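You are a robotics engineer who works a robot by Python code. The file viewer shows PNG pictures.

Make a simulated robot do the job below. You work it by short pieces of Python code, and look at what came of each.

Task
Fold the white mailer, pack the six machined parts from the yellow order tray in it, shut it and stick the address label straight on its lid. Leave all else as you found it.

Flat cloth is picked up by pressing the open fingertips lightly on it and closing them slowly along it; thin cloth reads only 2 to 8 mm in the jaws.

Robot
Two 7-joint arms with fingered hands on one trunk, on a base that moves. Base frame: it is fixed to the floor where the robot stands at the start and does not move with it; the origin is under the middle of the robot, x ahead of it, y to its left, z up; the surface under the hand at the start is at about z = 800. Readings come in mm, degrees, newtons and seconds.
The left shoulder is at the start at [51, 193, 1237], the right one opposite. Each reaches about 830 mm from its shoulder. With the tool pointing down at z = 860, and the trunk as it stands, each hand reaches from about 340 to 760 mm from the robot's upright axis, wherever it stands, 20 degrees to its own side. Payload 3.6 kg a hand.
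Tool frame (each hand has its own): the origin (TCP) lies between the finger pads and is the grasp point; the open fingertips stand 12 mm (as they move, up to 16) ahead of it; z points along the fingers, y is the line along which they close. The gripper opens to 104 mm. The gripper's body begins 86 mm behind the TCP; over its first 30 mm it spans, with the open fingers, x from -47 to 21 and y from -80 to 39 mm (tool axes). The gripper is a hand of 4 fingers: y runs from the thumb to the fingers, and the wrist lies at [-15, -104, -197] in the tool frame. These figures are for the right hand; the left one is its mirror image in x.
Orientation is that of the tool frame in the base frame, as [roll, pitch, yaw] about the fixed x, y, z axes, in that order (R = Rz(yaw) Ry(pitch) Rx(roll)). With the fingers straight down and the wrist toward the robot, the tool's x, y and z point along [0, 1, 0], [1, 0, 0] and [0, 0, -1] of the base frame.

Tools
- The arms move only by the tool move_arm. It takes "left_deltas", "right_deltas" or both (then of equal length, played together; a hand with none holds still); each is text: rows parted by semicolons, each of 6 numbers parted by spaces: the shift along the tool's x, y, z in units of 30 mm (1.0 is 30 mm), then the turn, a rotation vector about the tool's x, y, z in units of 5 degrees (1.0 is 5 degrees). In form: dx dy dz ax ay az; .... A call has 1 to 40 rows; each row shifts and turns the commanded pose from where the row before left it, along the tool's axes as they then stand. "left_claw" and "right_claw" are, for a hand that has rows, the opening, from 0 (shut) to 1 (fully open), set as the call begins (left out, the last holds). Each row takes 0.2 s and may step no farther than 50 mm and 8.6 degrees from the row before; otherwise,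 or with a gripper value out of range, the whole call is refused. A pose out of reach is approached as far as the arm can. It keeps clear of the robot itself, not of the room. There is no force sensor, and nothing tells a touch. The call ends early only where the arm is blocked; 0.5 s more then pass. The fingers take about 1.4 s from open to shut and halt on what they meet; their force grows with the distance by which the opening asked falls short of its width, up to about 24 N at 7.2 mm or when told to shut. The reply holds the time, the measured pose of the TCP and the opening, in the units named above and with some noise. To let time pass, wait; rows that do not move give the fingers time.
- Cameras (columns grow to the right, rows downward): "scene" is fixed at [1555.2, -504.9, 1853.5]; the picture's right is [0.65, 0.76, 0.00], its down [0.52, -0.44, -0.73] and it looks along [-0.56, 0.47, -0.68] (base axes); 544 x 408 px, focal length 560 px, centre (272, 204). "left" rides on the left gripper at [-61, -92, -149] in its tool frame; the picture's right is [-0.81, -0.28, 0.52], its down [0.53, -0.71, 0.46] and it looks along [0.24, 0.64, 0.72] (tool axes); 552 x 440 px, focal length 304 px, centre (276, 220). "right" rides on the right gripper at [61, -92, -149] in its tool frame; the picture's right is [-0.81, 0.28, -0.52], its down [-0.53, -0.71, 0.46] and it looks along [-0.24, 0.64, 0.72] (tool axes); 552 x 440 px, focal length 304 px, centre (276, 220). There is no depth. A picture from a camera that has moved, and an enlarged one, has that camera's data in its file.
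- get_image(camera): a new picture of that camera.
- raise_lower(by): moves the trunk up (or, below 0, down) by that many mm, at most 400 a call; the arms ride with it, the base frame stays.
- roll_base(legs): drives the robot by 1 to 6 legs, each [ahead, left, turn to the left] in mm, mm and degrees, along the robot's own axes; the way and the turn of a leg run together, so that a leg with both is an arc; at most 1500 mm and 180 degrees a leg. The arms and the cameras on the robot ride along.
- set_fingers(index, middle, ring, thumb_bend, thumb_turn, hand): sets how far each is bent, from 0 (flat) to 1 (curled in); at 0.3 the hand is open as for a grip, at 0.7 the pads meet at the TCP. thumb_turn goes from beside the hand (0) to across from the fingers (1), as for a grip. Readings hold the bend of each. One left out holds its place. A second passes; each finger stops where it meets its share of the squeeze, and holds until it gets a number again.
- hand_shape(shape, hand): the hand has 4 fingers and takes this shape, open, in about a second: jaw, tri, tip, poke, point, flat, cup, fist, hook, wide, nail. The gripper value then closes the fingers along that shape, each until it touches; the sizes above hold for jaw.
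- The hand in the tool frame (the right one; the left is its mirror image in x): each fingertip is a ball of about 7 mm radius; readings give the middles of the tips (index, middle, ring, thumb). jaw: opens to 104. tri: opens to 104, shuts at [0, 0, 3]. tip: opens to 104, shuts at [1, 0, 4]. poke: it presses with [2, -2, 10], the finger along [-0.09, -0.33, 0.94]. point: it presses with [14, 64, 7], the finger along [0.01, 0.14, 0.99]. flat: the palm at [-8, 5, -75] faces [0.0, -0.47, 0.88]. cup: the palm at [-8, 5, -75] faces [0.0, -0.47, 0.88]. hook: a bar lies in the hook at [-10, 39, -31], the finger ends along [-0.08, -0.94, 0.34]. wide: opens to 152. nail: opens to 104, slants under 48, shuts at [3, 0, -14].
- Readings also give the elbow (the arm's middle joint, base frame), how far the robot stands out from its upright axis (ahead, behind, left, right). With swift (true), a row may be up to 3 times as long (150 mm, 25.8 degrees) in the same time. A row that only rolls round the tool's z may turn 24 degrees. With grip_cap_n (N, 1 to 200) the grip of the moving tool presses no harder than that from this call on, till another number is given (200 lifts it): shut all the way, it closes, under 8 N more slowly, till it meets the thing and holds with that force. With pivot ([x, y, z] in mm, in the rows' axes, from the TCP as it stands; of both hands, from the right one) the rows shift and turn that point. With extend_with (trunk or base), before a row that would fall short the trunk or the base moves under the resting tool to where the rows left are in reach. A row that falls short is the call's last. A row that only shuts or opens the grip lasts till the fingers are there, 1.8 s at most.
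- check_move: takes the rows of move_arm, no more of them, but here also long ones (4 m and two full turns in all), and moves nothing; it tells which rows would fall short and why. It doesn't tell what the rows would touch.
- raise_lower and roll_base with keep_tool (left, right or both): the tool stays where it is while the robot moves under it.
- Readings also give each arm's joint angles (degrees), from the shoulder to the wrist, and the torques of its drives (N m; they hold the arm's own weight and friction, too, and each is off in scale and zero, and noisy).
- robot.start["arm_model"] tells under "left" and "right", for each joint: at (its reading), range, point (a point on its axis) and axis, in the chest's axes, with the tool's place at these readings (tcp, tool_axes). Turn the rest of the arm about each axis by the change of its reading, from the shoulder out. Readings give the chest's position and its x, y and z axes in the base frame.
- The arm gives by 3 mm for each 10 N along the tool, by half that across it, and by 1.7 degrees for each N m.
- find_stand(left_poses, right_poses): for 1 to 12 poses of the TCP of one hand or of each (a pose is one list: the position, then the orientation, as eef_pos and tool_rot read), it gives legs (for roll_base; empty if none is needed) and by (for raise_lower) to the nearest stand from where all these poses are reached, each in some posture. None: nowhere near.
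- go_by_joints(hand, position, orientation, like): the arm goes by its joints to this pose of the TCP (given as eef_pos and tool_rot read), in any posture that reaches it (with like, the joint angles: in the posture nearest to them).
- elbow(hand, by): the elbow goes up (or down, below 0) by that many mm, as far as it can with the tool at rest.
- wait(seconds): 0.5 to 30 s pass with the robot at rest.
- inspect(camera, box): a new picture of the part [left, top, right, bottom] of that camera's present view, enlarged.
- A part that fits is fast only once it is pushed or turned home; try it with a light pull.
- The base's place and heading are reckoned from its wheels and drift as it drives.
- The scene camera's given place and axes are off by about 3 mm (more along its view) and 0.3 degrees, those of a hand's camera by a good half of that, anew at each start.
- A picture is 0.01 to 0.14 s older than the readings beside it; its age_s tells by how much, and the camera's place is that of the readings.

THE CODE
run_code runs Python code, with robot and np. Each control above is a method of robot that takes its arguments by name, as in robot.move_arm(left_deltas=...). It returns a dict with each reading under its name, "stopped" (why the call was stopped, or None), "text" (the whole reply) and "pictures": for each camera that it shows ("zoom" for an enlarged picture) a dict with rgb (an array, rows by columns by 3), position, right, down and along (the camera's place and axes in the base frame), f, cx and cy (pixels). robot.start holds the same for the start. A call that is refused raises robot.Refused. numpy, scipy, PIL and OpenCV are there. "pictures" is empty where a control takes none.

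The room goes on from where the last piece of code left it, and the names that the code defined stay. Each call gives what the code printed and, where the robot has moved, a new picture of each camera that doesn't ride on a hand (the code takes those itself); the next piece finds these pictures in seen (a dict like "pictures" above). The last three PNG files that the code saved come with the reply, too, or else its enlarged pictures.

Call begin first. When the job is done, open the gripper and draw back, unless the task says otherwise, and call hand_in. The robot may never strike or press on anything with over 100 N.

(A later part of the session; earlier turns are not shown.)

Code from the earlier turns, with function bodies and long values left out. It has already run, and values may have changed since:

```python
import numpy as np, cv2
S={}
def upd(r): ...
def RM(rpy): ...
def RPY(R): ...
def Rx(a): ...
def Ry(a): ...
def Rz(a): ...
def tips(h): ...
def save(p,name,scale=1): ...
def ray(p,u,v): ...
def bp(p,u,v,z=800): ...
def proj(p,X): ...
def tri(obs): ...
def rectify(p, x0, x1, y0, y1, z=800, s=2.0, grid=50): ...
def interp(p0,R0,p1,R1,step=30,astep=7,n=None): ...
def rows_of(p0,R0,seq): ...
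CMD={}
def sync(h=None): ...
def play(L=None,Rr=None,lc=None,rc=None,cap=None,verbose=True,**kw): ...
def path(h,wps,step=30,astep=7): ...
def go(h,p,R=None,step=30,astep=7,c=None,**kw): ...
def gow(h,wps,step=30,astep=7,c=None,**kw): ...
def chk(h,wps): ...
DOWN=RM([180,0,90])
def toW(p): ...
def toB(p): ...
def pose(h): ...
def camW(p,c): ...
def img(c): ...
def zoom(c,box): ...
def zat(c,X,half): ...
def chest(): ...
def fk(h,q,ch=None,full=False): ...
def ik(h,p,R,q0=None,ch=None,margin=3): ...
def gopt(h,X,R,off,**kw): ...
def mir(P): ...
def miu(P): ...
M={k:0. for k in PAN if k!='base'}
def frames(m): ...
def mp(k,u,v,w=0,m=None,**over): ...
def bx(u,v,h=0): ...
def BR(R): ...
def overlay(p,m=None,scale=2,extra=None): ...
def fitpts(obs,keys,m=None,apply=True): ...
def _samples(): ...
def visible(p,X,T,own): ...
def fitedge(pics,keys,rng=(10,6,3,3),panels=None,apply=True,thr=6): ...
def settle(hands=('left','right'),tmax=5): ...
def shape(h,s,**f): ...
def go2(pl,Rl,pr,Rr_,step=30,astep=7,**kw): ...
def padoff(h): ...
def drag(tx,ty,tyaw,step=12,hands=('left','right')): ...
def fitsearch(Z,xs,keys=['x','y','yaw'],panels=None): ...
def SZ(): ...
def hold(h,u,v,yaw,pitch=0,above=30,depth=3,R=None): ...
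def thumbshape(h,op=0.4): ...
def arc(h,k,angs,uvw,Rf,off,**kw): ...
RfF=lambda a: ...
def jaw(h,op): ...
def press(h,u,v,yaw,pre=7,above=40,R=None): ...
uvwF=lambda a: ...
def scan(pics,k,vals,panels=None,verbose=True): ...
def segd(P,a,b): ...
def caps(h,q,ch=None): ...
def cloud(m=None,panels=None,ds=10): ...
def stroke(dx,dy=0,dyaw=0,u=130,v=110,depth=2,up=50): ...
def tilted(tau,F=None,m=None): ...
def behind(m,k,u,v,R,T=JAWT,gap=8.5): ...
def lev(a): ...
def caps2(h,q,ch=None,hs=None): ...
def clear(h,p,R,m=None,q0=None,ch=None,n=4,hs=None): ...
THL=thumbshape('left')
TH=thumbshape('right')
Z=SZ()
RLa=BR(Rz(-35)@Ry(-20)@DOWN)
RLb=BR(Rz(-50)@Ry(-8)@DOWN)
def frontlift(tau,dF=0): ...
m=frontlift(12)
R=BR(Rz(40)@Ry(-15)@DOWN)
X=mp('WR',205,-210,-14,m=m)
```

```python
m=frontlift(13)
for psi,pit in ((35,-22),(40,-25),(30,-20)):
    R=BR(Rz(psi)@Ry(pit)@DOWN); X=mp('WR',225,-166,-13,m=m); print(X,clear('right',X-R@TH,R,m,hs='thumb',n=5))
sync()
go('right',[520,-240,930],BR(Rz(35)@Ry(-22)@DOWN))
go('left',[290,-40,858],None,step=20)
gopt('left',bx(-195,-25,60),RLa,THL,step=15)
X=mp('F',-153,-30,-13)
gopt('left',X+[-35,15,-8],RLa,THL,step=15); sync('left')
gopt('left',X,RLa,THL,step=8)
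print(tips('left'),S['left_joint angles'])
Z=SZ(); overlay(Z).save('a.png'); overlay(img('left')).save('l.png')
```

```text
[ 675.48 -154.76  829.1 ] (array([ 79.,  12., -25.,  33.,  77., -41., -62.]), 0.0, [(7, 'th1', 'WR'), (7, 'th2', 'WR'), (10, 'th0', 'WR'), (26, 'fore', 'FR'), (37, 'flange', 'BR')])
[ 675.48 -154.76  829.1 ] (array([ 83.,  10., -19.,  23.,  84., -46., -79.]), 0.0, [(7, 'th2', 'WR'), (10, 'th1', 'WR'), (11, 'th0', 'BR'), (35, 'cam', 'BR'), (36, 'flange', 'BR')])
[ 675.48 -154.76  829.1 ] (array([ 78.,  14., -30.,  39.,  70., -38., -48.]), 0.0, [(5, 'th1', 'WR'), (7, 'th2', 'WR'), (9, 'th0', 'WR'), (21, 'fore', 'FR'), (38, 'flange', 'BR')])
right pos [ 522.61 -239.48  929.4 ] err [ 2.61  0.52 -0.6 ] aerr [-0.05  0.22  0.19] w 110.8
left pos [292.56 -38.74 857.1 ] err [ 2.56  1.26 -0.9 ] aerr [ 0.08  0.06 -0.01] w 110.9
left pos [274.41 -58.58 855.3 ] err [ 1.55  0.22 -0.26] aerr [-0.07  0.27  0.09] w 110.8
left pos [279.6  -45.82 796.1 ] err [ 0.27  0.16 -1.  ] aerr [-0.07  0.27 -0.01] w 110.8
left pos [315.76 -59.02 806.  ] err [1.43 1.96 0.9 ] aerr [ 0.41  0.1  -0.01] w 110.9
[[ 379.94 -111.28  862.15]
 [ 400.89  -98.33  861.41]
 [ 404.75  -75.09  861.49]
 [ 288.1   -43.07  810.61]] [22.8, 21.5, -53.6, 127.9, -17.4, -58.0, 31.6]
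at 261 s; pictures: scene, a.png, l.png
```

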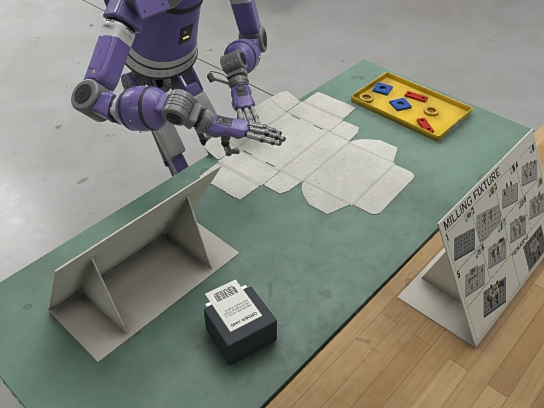

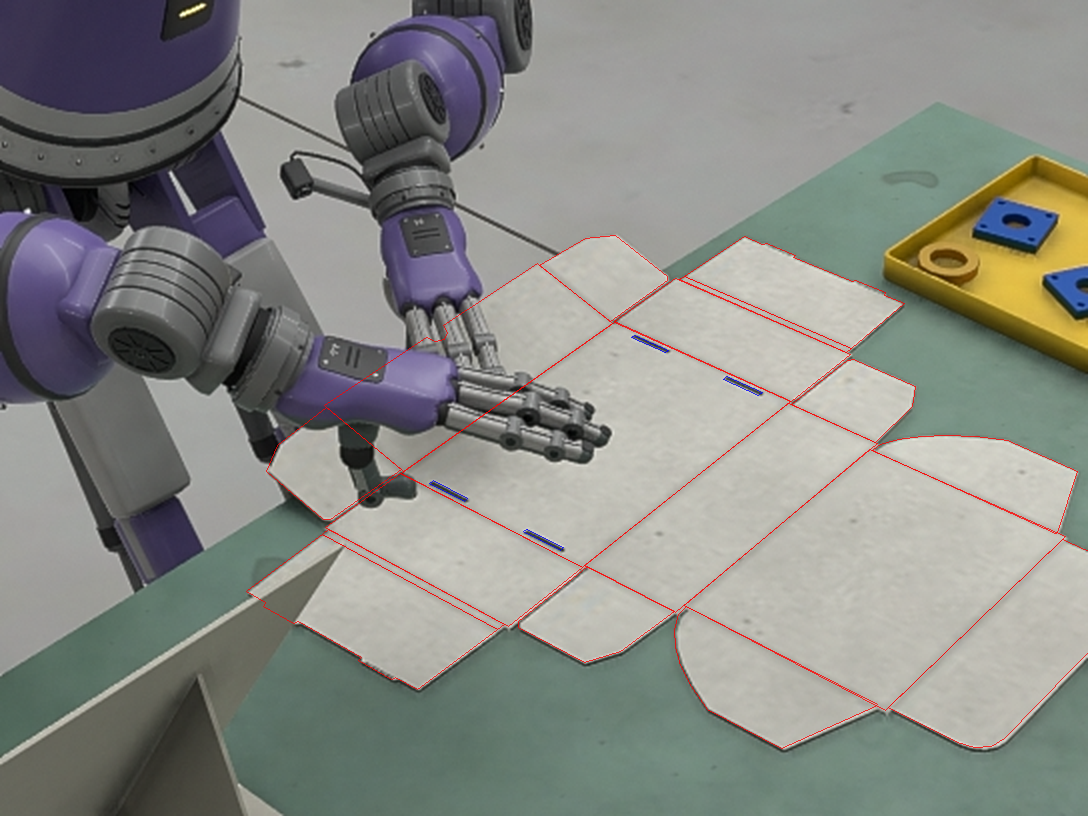

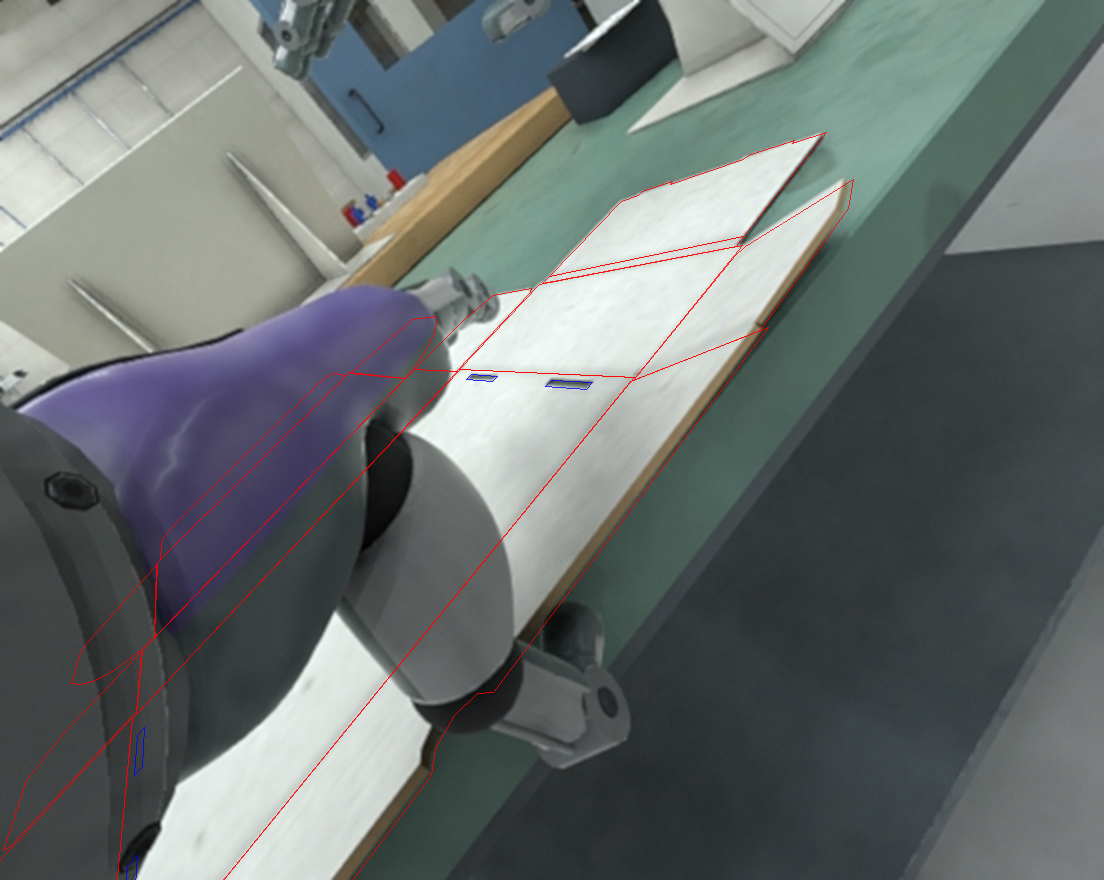

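```python
RW=BR(Rz(37)@Ry(-23)@DOWN)
gopt('right',bx(195,-212,60),RW,TH); sync('right')
gopt('right',bx(198,-208,24),RW,TH,step=12)
wps=[]
for tau,dF in ((0,3),(1.5,8),(3,10),(5,10),(7,10)):
    m=frontlift(tau,dF); X=mp('F',-151,-30,-9,m=m); wps.append((X-RLa@THL,RLa))
gow('left',wps,step=10)
Z=SZ(); overlay(Z,m).save('a.png'); overlay(img('left'),m).save('l.png'); overlay(img('right'),m).save('r.png')
```

```text
right pos [ 675.18 -181.74  858.4 ] err [3.23 0.26 1.45] aerr [-0.01 -0.14  0.19] w 110.8
right pos [ 673.04 -177.85  821.2 ] err [-1.64 -0.05  0.25] aerr [-0.1  -0.35  0.09] w 110.8
left pos [326.7  -60.16 886.4 ] err [-0.51 -0.06 -0.21] aerr [ 0.41  0.1  -0.01] w 110.9
at 267 s; pictures: scene, a.png, l.png, r.png
```

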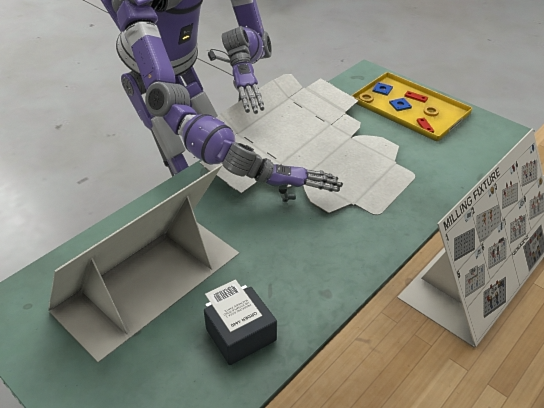

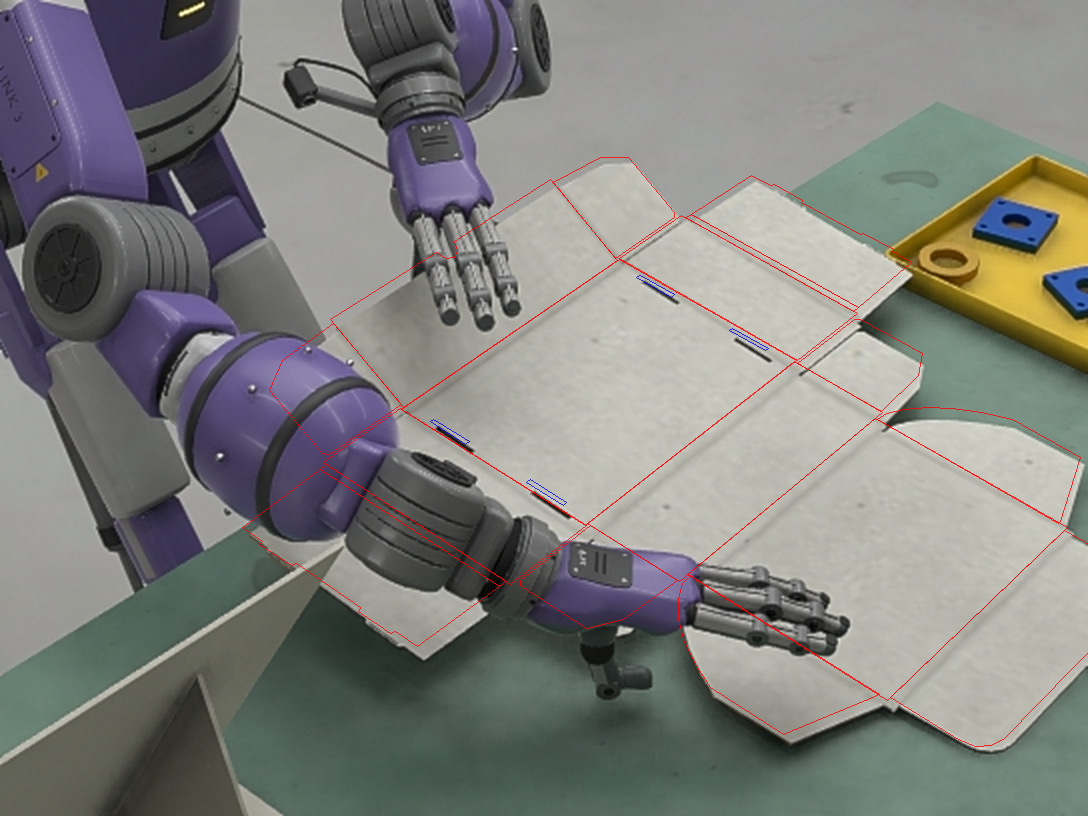

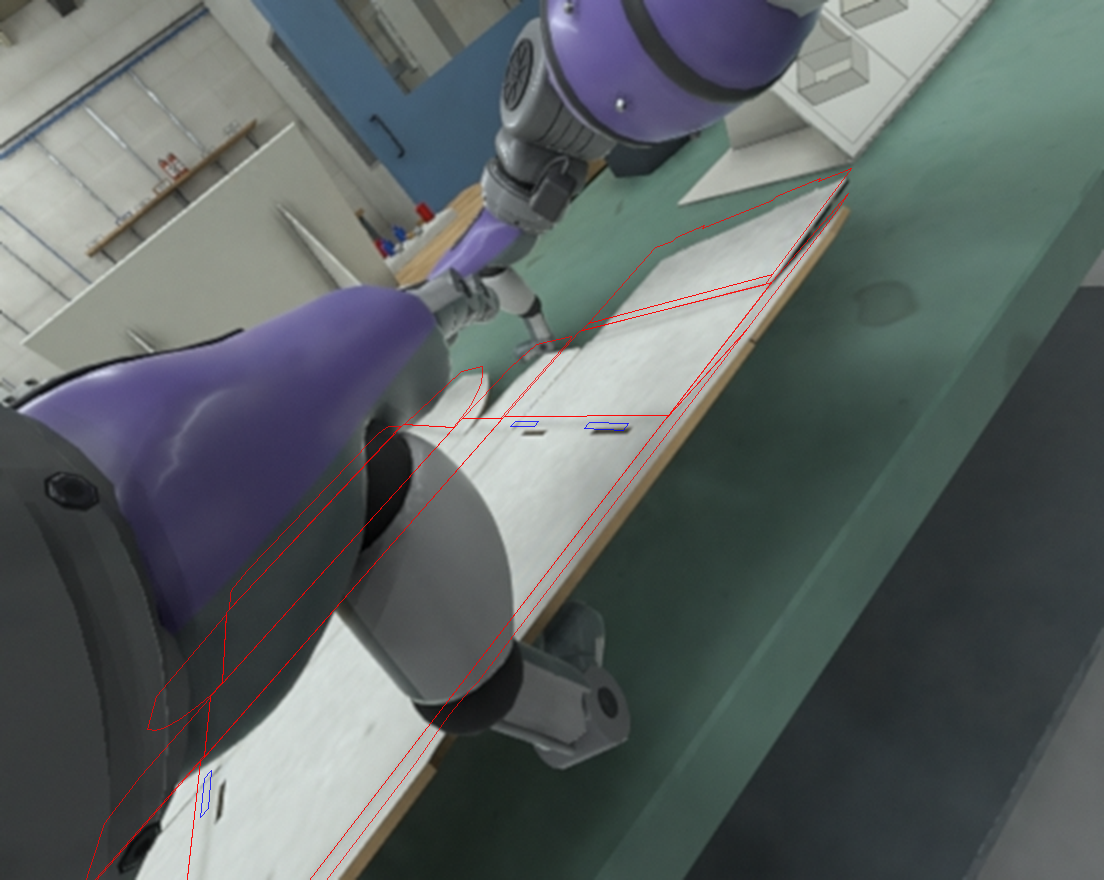

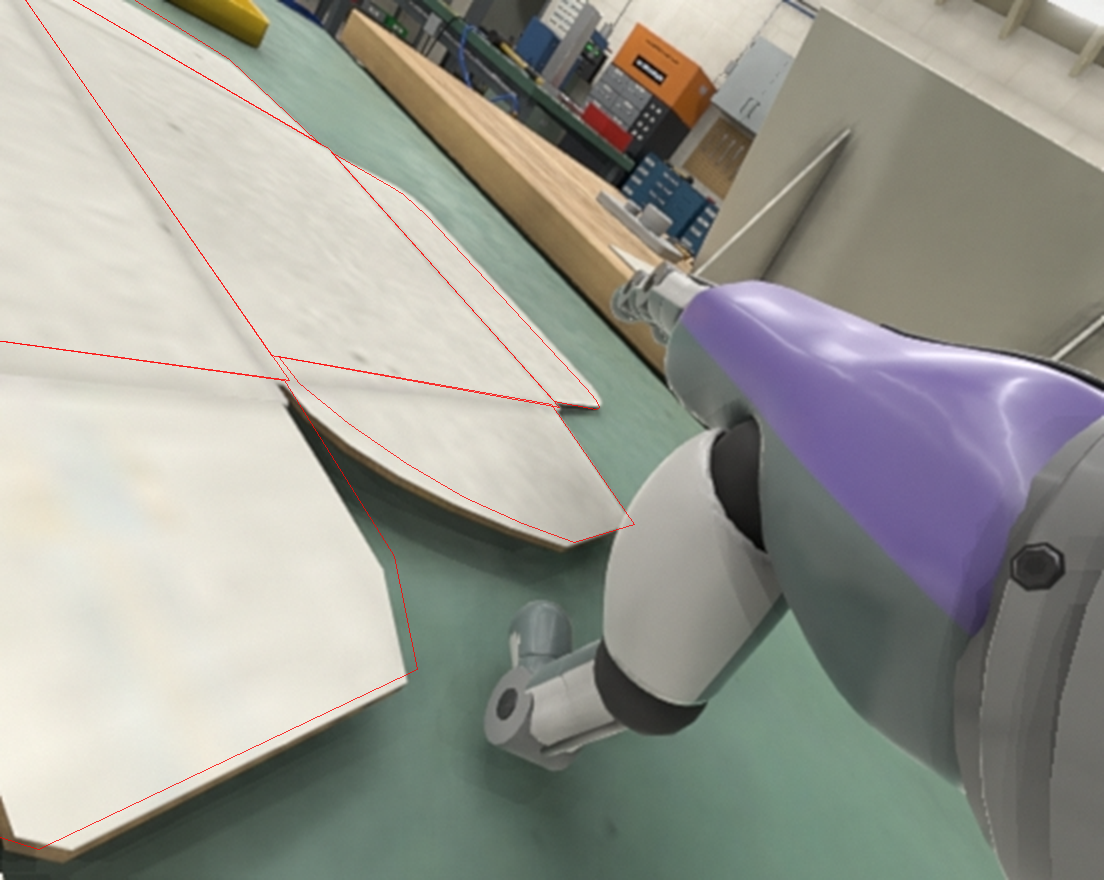

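```python
m=frontlift(13.5,8); print(clear('right',bx(225,-166,15)-RW@TH,RW,m,hs='thumb',n=6))
wps=[]
for tau,dF,f in ((9,10,.3),(11,10,.6),(13.5,10,1)):
    m=frontlift(tau,dF); X=mp('F',-151,-30,-9,m=m); R=BR(Rz(-35-5*f)@Ry(-20+8*f)@DOWN); wps.append((X-R@THL,R))
gow('left',wps,step=10); print(S['left_joint angles'])
Z=SZ(); Rp=img('right'); Lp=img('left')
M0=dict(M); M.update(m); M.update(B=3,D=2,T=1,pitch=m['pitch']+2)
fitedge([Z,Rp,Lp],['x','y','z','yaw','pitch','roll','B','D','T','F'],rng=(10,6,3))
print(mp('WR',225,-180),mp('T',404,0))
overlay(Z).save('a.png'); overlay(Lp).save('l.png'); overlay(Rp).save('r.png')
```

```text
(array([ 82.,  10., -23.,  24.,  84., -42., -75.]), 0.0, [(5, 'th1', 'TAB'), (6, 'th0', 'BR'), (7, 'th2', 'TAB'), (17, 'fore', 'FR'), (21, 'flange', 'BR'), (22, 'cam', 'BR')])
left pos [339.63 -60.74 946.4 ] err [1.05 0.23 3.09] aerr [ 0.44 -0.07 -0.11] w 110.9
[47.6, 12.1, -48.1, 140.1, 9.5, -97.2, 24.1]
{'x': 455.3, 'y': -4.1, 'z': 887.2, 'yaw': 4.1, 'pitch': 16.3, 'roll': -0.0, 'B': 2.7, 'D': 3.5, 'T': -0.1, 'F': 26.0} n 505 med 0.55
[ 685.92 -168.2   834.2 ] [848.97  23.82 802.81]
at 268 s; pictures: scene, a.png, l.png, r.png
```

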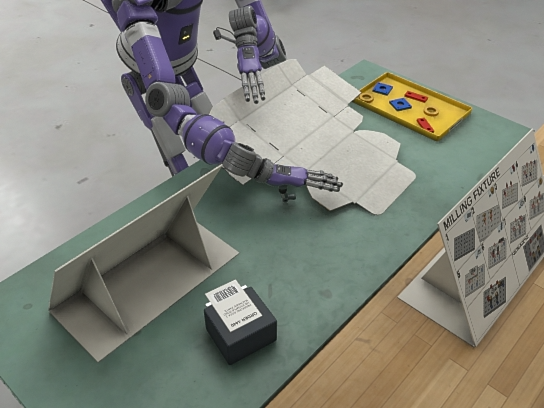

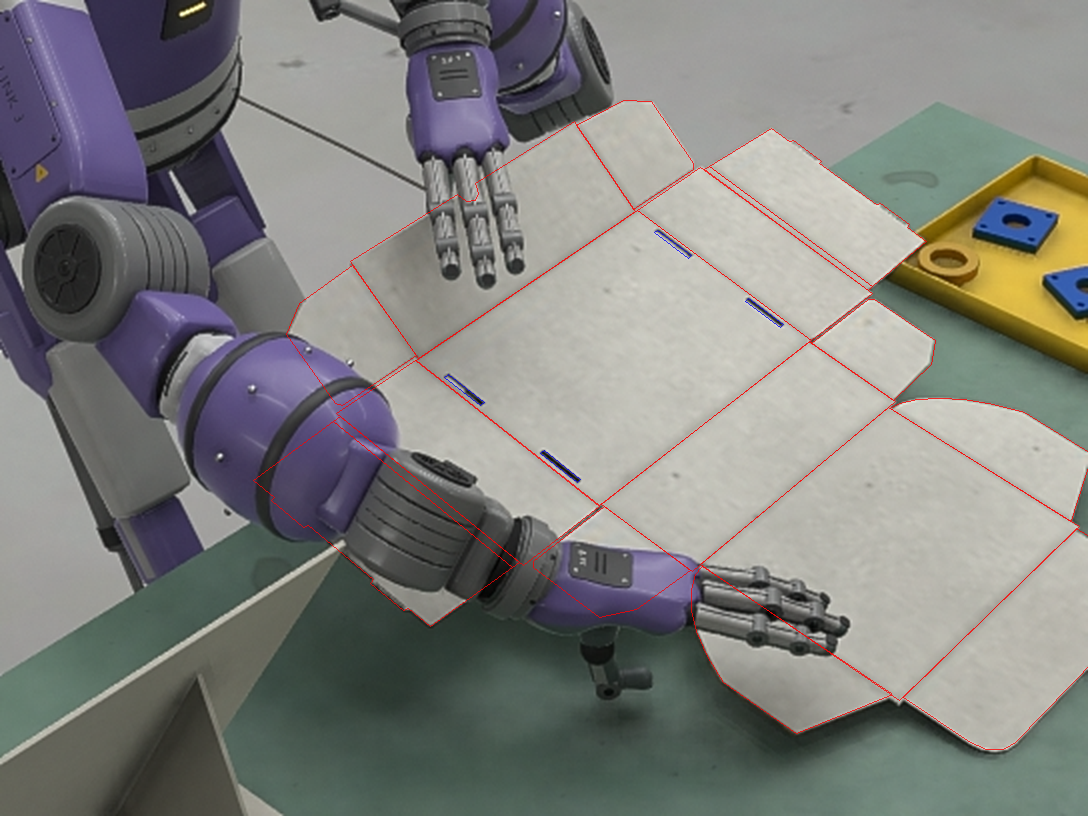

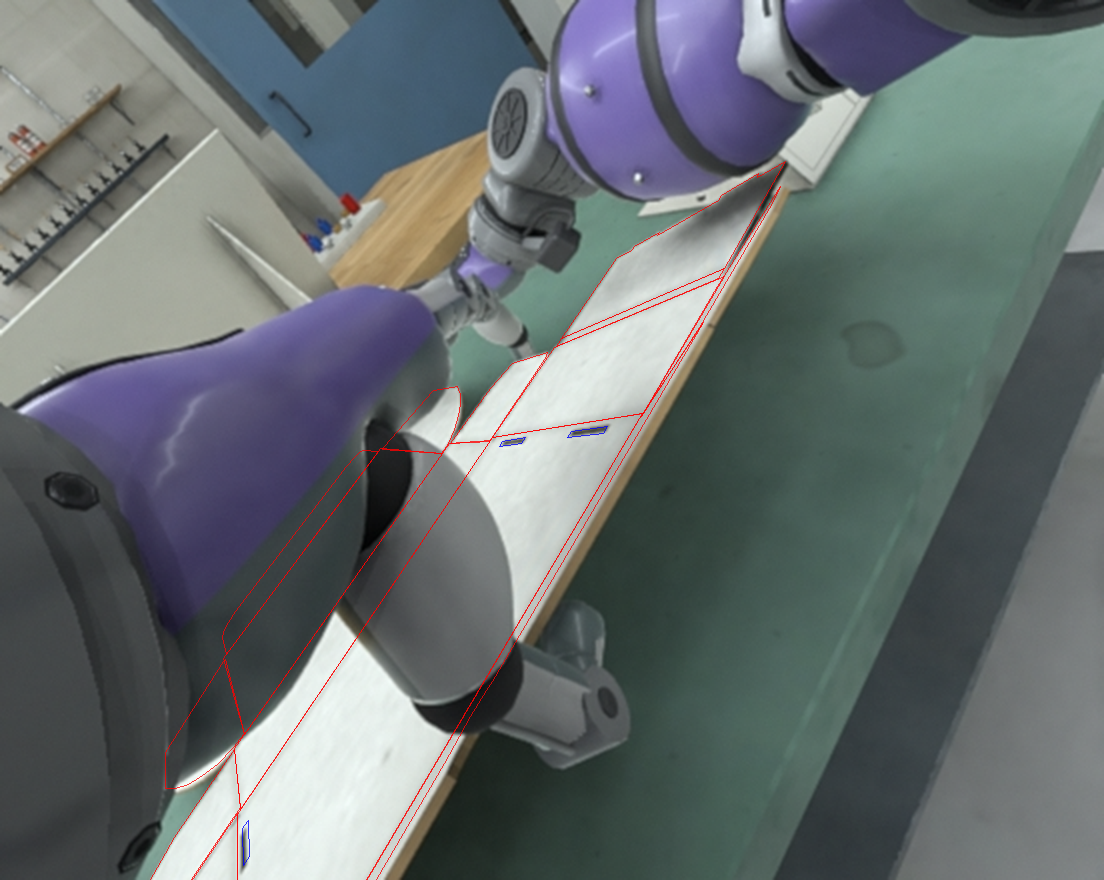

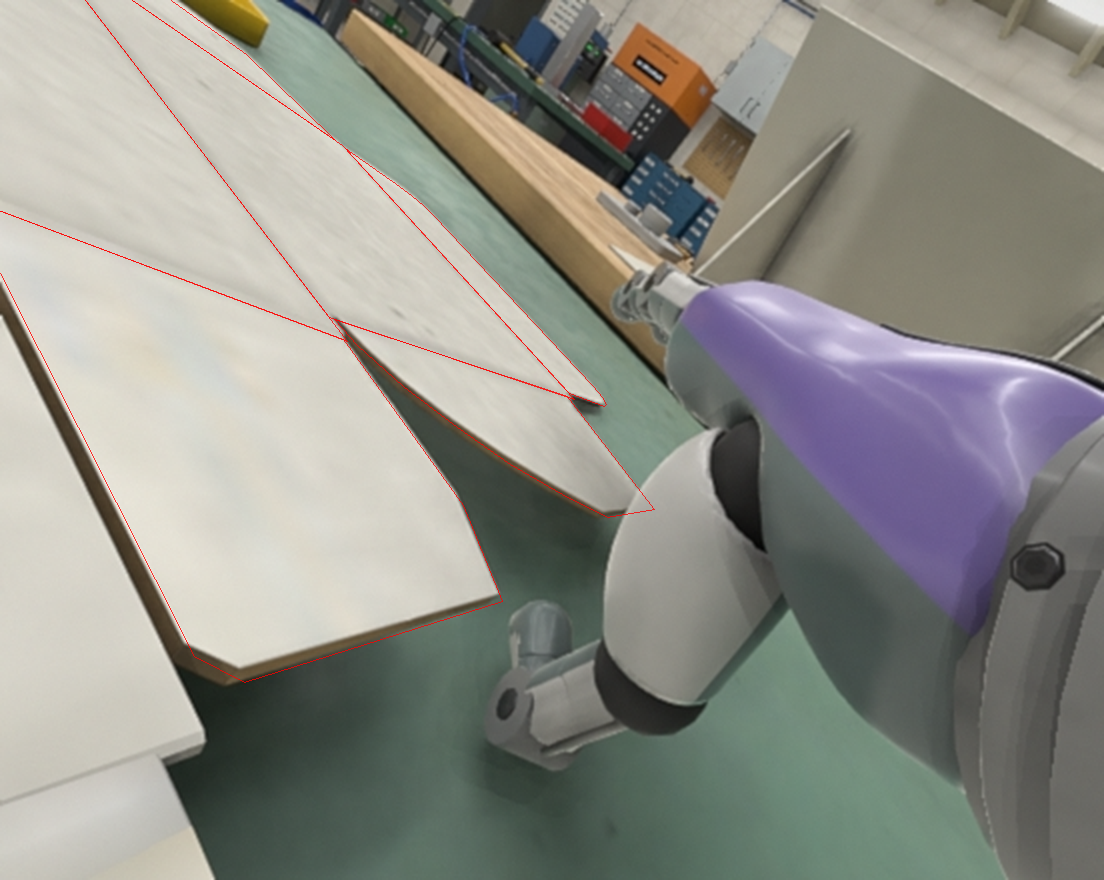

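```python
X=mp('WR',222,-163,-13); print(X,clear('right',X-RW@TH,RW,hs='thumb',n=6))
gopt('right',X,RW,TH,step=10); print(tips('right'),S['right_joint angles'])
overlay(img('right')).save('r.png')
```

```text
[ 679.5  -151.61  821.92] (array([ 84.,   9., -22.,  20.,  84., -42., -76.]), 0.0, [(6, 'th1', 'WR'), (7, 'th2', 'WR'), (10, 'th0', 'BR'), (26, 'fore', 'FR'), (39, 'flange', 'BR'), (40, 'cam', 'R')])
right pos [ 702.81 -130.73  817.6 ] err [-1.63  0.08 -1.27] aerr [-0.34  0.24  0.19] w 110.8
[[ 755.05  -69.62  877.88]
 [ 777.1   -78.38  876.8 ]
 [ 786.35 -101.49  880.46]
 [ 677.95 -151.6   820.88]] [83.1, 9.4, -22.5, 22.1, 82.9, -42.2, -74.5]
at 270 s; pictures: scene, r.png
```

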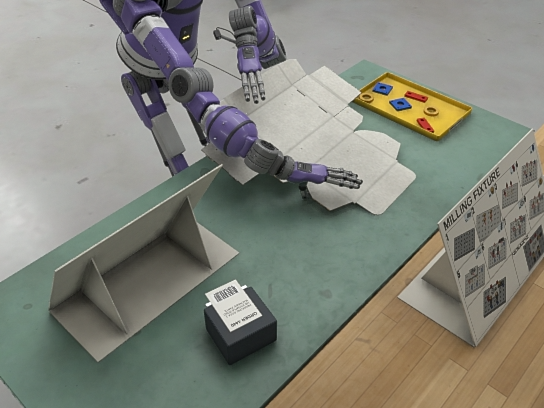

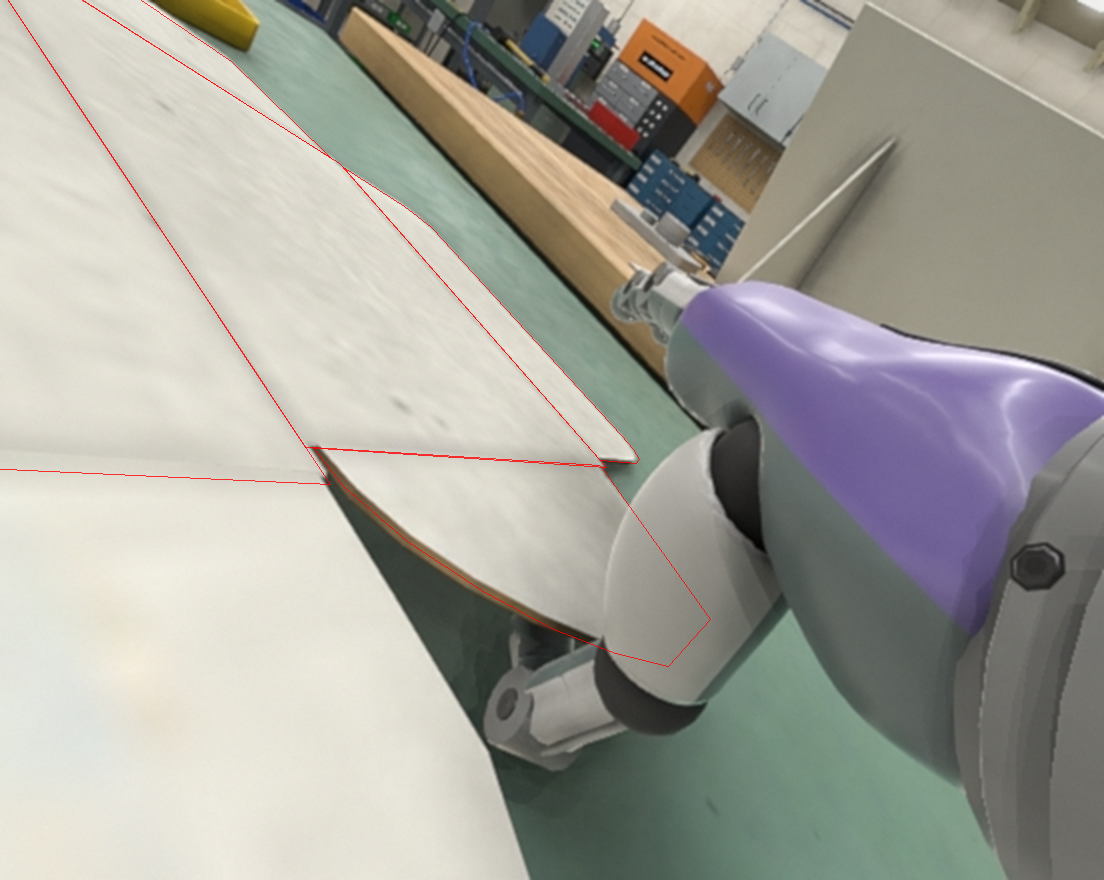

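```python
def about(k,u,v,**ch_):
    m=dict(M); c=mp(k,u,v,m=m); m.update(ch_); c2=mp(k,u,v,m=m)
    m['x']+=c[0]-c2[0]; m['y']+=c[1]-c2[1]; m['z']+=c[2]-c2[2]; return m
wps=[]
for pit,f in ((13,.7),(10,.4),(7,0),(4,0),(1,0),(-2,0),(-5,0)):
    m=about('WR',222,-163,pitch=pit,B=np.interp(pit,[8,16],[0,2.7]),D=np.interp(pit,[8,16],[0,3.5])); X=mp('F',-151,-30,-9,m=m); R=BR(Rz(-35-5*f)@Ry(-20+8*f)@DOWN); wps.append((X-R@THL,R)); print(X,mp('base',-85,0,m=m))
gow('left',wps,step=10)
M.update(m); M['F']=20
X=mp('F',-152,-30,-16); gopt('left',X,RLa,THL,step=8)
gopt('left',X+[-33,18,-5],RLa,THL,step=10)
Z=SZ(); Rp=img('right'); Lp=img('left')
fitedge([Z,Rp,Lp],['x','y','z','yaw','pitch','roll','B','D','T','F','WR'],rng=(12,6,3))
overlay(Z).save('a.png'); overlay(Rp).save('r.png')
```

```text
[315.92 -44.06 932.2 ] [370.62 -10.1  897.67]
[311.83 -44.35 917.05] [368.25 -10.27 885.56]
[308.3  -44.6  900.49] [366.29 -10.41 872.11]
[305.36 -44.8  881.3 ] [364.75 -10.52 856.11]
[303.44 -44.94 861.98] [364.06 -10.57 840.05]
[302.52 -45.01 842.59] [364.2  -10.56 823.98]
[302.61 -45.   823.17] [365.18 -10.49 807.94]
left pos [331.4  -60.44 819.5 ] err [1.08 0.47 0.77] aerr [ 0.22 -0.02  0.24] w 110.9
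left pos [327.07 -62.12 805.5 ] err [ 0.79 -0.85  0.11] aerr [0.14 0.03 0.39] w 110.9
left pos [294.43 -44.01 802.5 ] err [ 1.15 -0.74  2.11] aerr [ 0.09 -0.05 -0.21] w 110.9
{'x': 458.6, 'y': -4.7, 'z': 814.4, 'yaw': 4.2, 'pitch': -0.5, 'roll': -2.8, 'B': 0.8, 'D': 8.3, 'T': -15.8, 'F': 21.3, 'WR': -5.2} n 383 med 0.59
at 275 s; pictures: scene, a.png, r.png
```

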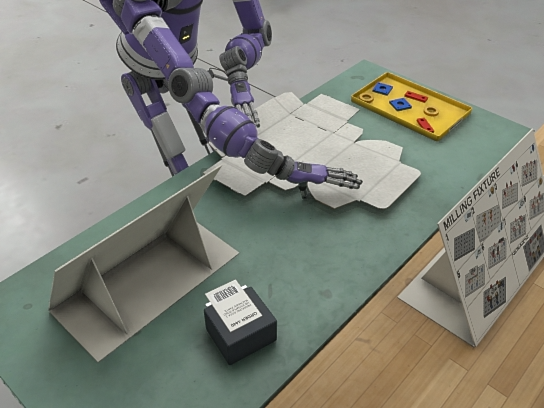

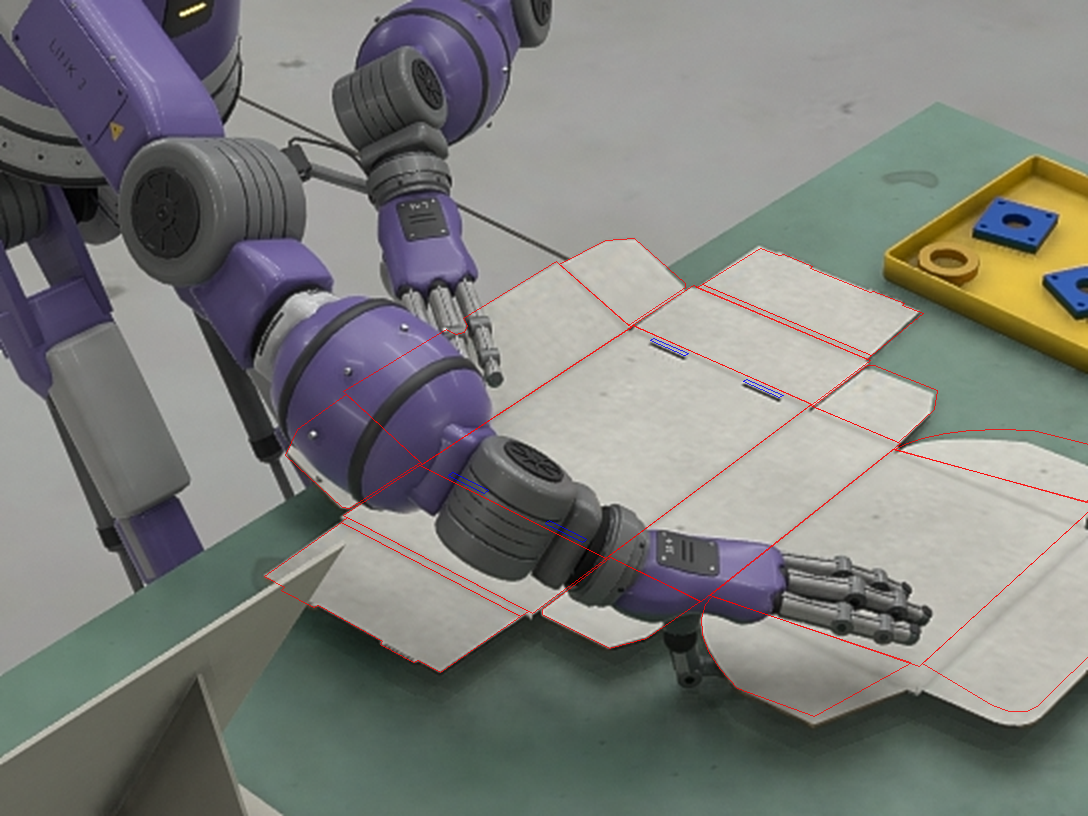

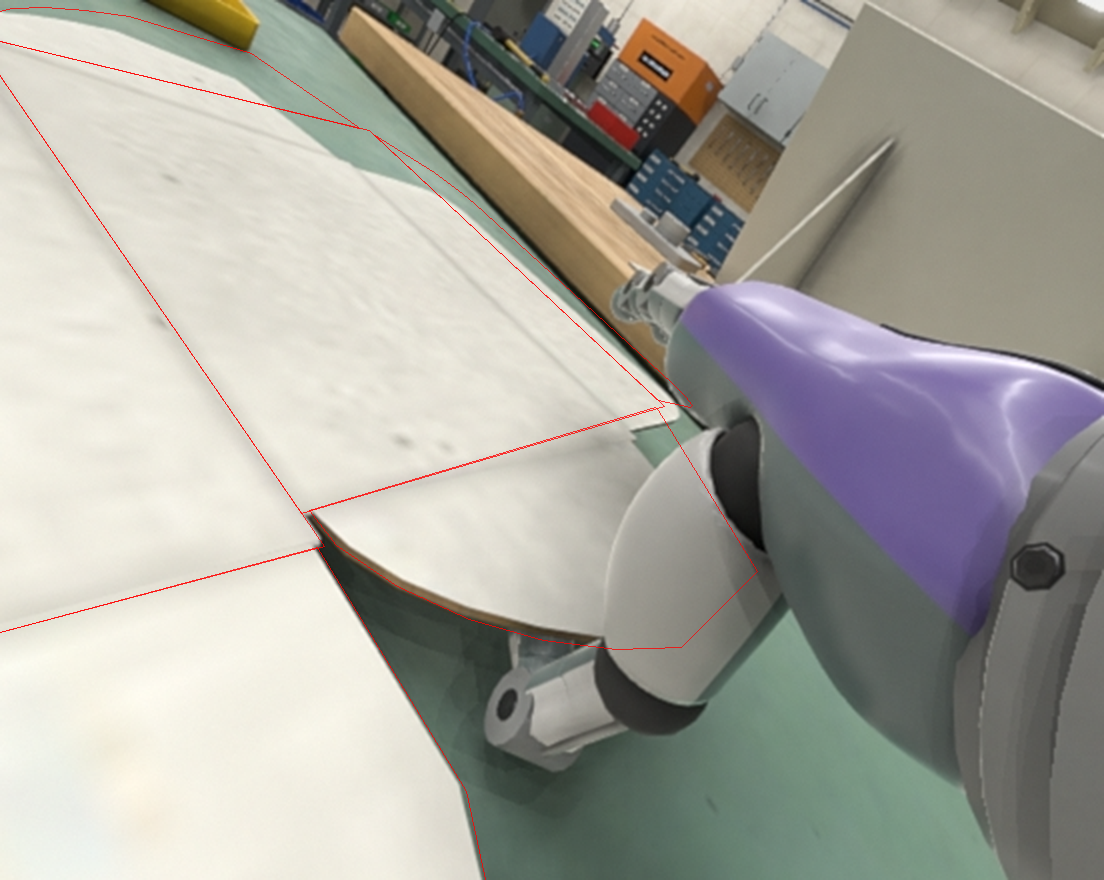

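```python
go('left',CMD['left'][0]+[-5,0,75],None,step=20)
go('left',[400,70,900],BR(Rz(-65)@DOWN))
M.update(z=801.5,pitch=0,roll=0,B=8,D=3,T=0,WR=3,x=458,y=-5)
jaw('left',0.9)
press('left',5,60,-70,pre=8)
Z=SZ(); Rp=img('right'); Lp=img('left')
fitedge([Z,Rp,Lp],['x','y','yaw','B','D','F'],rng=(12,6,3))
overlay(Z).save('a.png'); overlay(Rp).save('r.png')
T=frames(M)['WR']; print('thumb in wing',T[0].T@(tips('right')[3]-T[1]))
```

```text
left pos [289.14 -42.76 876.4 ] err [0.87 0.51 1.01] aerr [ 0.09 -0.05 -0.21] w 110.9
left pos [400.31  69.94 900.3 ] err [ 0.31 -0.06  0.3 ] aerr [ 0.27 -0.08  0.05] w 110.9
[[-6.6, 54.0, 2.9], [10.5, 53.9, 3.6], [27.3, 54.9, -0.2], [-0.1, -55.0, 3.0]]
left pos [459.42  53.31 813.1 ] err [ 0.88 -1.9   7.7 ] aerr [-0.94 -1.08 -0.15] w 92.3
[[475.5, 1.3, 811.4], [491.3, 9.0, 810.8], [506.7, 14.4, 814.8], [436.4, 104.6, 808.3]] [60.7, 33.5, -46.5, 97.9, 62.4, -63.6, -25.5] [4.87, 4.35, -0.7, -0.03, -1.06, -1.32, -0.05]
{'x': 457.5, 'y': -4.7, 'yaw': 4.6, 'B': 7.9, 'D': 1.8, 'F': 21.1} n 331 med 0.68
thumb in wing [ 206.84 -162.48   -2.42]
at 285 s; pictures: scene, a.png, r.png
```

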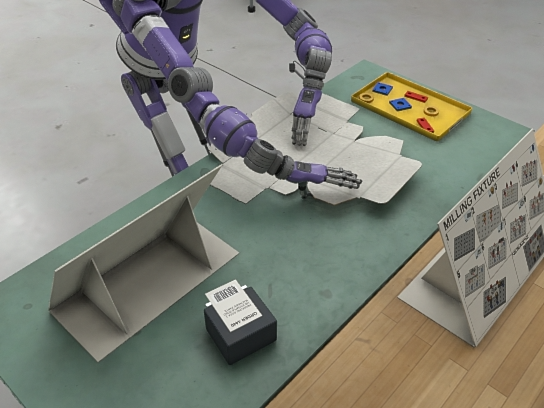

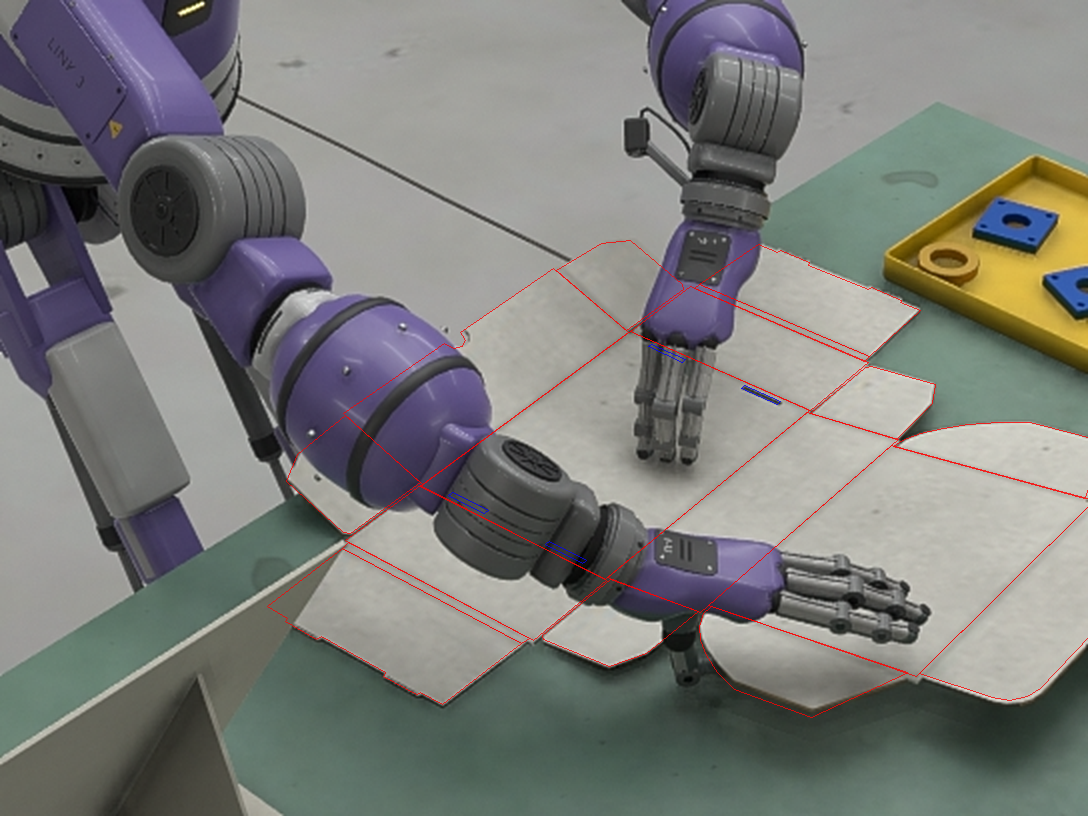

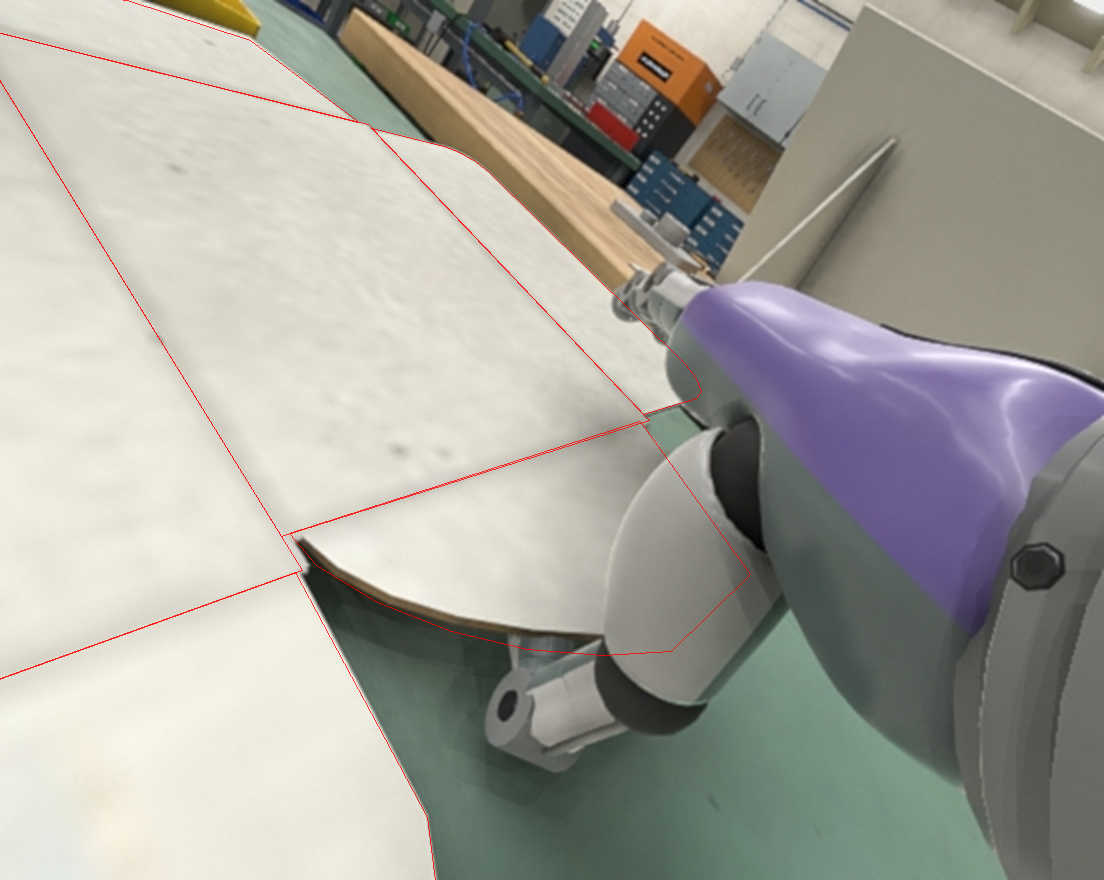

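```python
def backpose(th,uv=(222,-163),D=None,W=None):
    m=dict(M); m.update(B=th,D=min(10,th*.35) if D is None else D,WR=min(16,6+th*.4) if W is None else W)
    psi=np.interp(th,[8,45,90],[38,60,78]); rho=np.interp(th,[8,20,45,70,95],[3,18,45,62,72])
    R=BR(Ry(-rho)@Rz(psi)@Ry(-22)@DOWN); return mp('WR',*uv,-9,m=m)-R@TH,R,m
q=None
for th in (12,20,30,45,60,75,90,100):
    p,R,m=backpose(th); o=clear('right',p,R,m,q,hs='thumb'); q=o[0]; print(th,p,o, clear('left',*CMD['left'],m,hs='jaw',n=20)[2][4:6])
gow('right',[backpose(12,(214,-162))[:2]]+[backpose(t)[:2] for t in (17,23,30,37,45)],step=12)
M.update(backpose(45)[2])
Z=SZ(); Rp=img('right'); Lp=img('left')
fitedge([Z,Rp,Lp],['x','y','yaw','B','D','WR'],rng=(15,8,4))
overlay(Z).save('a.png'); overlay(Rp).save('r.png')
T=frames(M)['WR']; print('thumb in wing',T[0].T@(tips('right')[3]-T[1]))
```

```text
12 [ 711.46 -128.15  834.09] (array([ 84.,   9., -18.,  18.,  88., -44., -90.]), 0.0, [(2, 'th2', 'WR'), (5, 'th1', 'WR'), (18, 'th0', 'WR'), (31, 'mid0', 'D')]) [(18, 'th1', 'base'), (38, 'idx0', 'base')]
20 [ 700.96 -126.89  861.06] (array([ 74.,  13., -17.,  40.,  89., -45., -90.]), 0.0, [(2, 'th2', 'WR'), (7, 'th1', 'WR'), (19, 'th0', 'WR'), (33, 'mid0', 'D')]) [(18, 'th1', 'base'), (38, 'idx0', 'base')]
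30 [ 682.9  -125.9   888.51] (array([ 67.,  15., -14.,  53.,  93., -48., -99.]), 0.0, [(3, 'th2', 'WR'), (8, 'th1', 'WR'), (18, 'th0', 'WR'), (32, 'mid0', 'D')]) [(18, 'th1', 'base'), (38, 'idx0', 'base')]
45 [ 652.66 -125.38  916.66] (array([  60.,   17.,   -9.,   64.,   99.,  -53., -117.]), 0.0, [(3, 'th2', 'WR'), (7, 'th1', 'WR'), (18, 'th0', 'WR'), (37, 'mid0', 'D')]) [(18, 'th1', 'base'), (38, 'idx0', 'base')]
60 [ 618.75 -126.49  935.12] (array([  53.,   18.,   -6.,   75.,  102.,  -56., -125.]), 0.0, [(3, 'th2', 'WR'), (6, 'th1', 'WR'), (17, 'th0', 'WR'), (31, 'ring0', 'D')]) [(18, 'th1', 'base'), (38, 'idx0', 'base')]
75 [ 581.77 -128.17  943.89] (array([  47.,   20.,   -4.,   84.,  103.,  -58., -133.]), 0.0, [(3, 'th2', 'WR'), (6, 'th1', 'WR'), (16, 'th0', 'WR'), (25, 'ring0', 'D')]) [(18, 'th1', 'base'), (36, 'ring0', 'B')]
90 [ 544.3  -130.22  942.49] (array([  40.,   22.,   -3.,   93.,  103.,  -60., -138.]), 0.0, [(3, 'th2', 'WR'), (5, 'th1', 'WR'), (12, 'th0', 'WR'), (17, 'ring0', 'D')]) [(18, 'th1', 'base'), (25, 'ring0', 'B')]
100 [ 520.9  -132.09  938.13] (array([  35.,   22.,   -0.,   97.,  104.,  -59., -141.]), 0.0, [(3, 'th2', 'WR'), (4, 'th1', 'WR'), (6, 'ring0', 'D'), (10, 'th0', 'WR')]) [(-3, 'wrist', 'WL'), (10, 'flange', 'WL')]
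right pos [ 648.37 -124.44  917.4 ] err [-4.3   0.94  0.74] aerr [-0.25  0.    0.1 ] w 112.0
{'x': 457.2, 'y': -4.4, 'yaw': 4.8, 'B': 42.7, 'D': 12.6, 'WR': 14.6} n 380 med 0.93
thumb in wing [ 220.15 -164.67   -2.89]
at 288 s; pictures: scene, a.png, r.png
```

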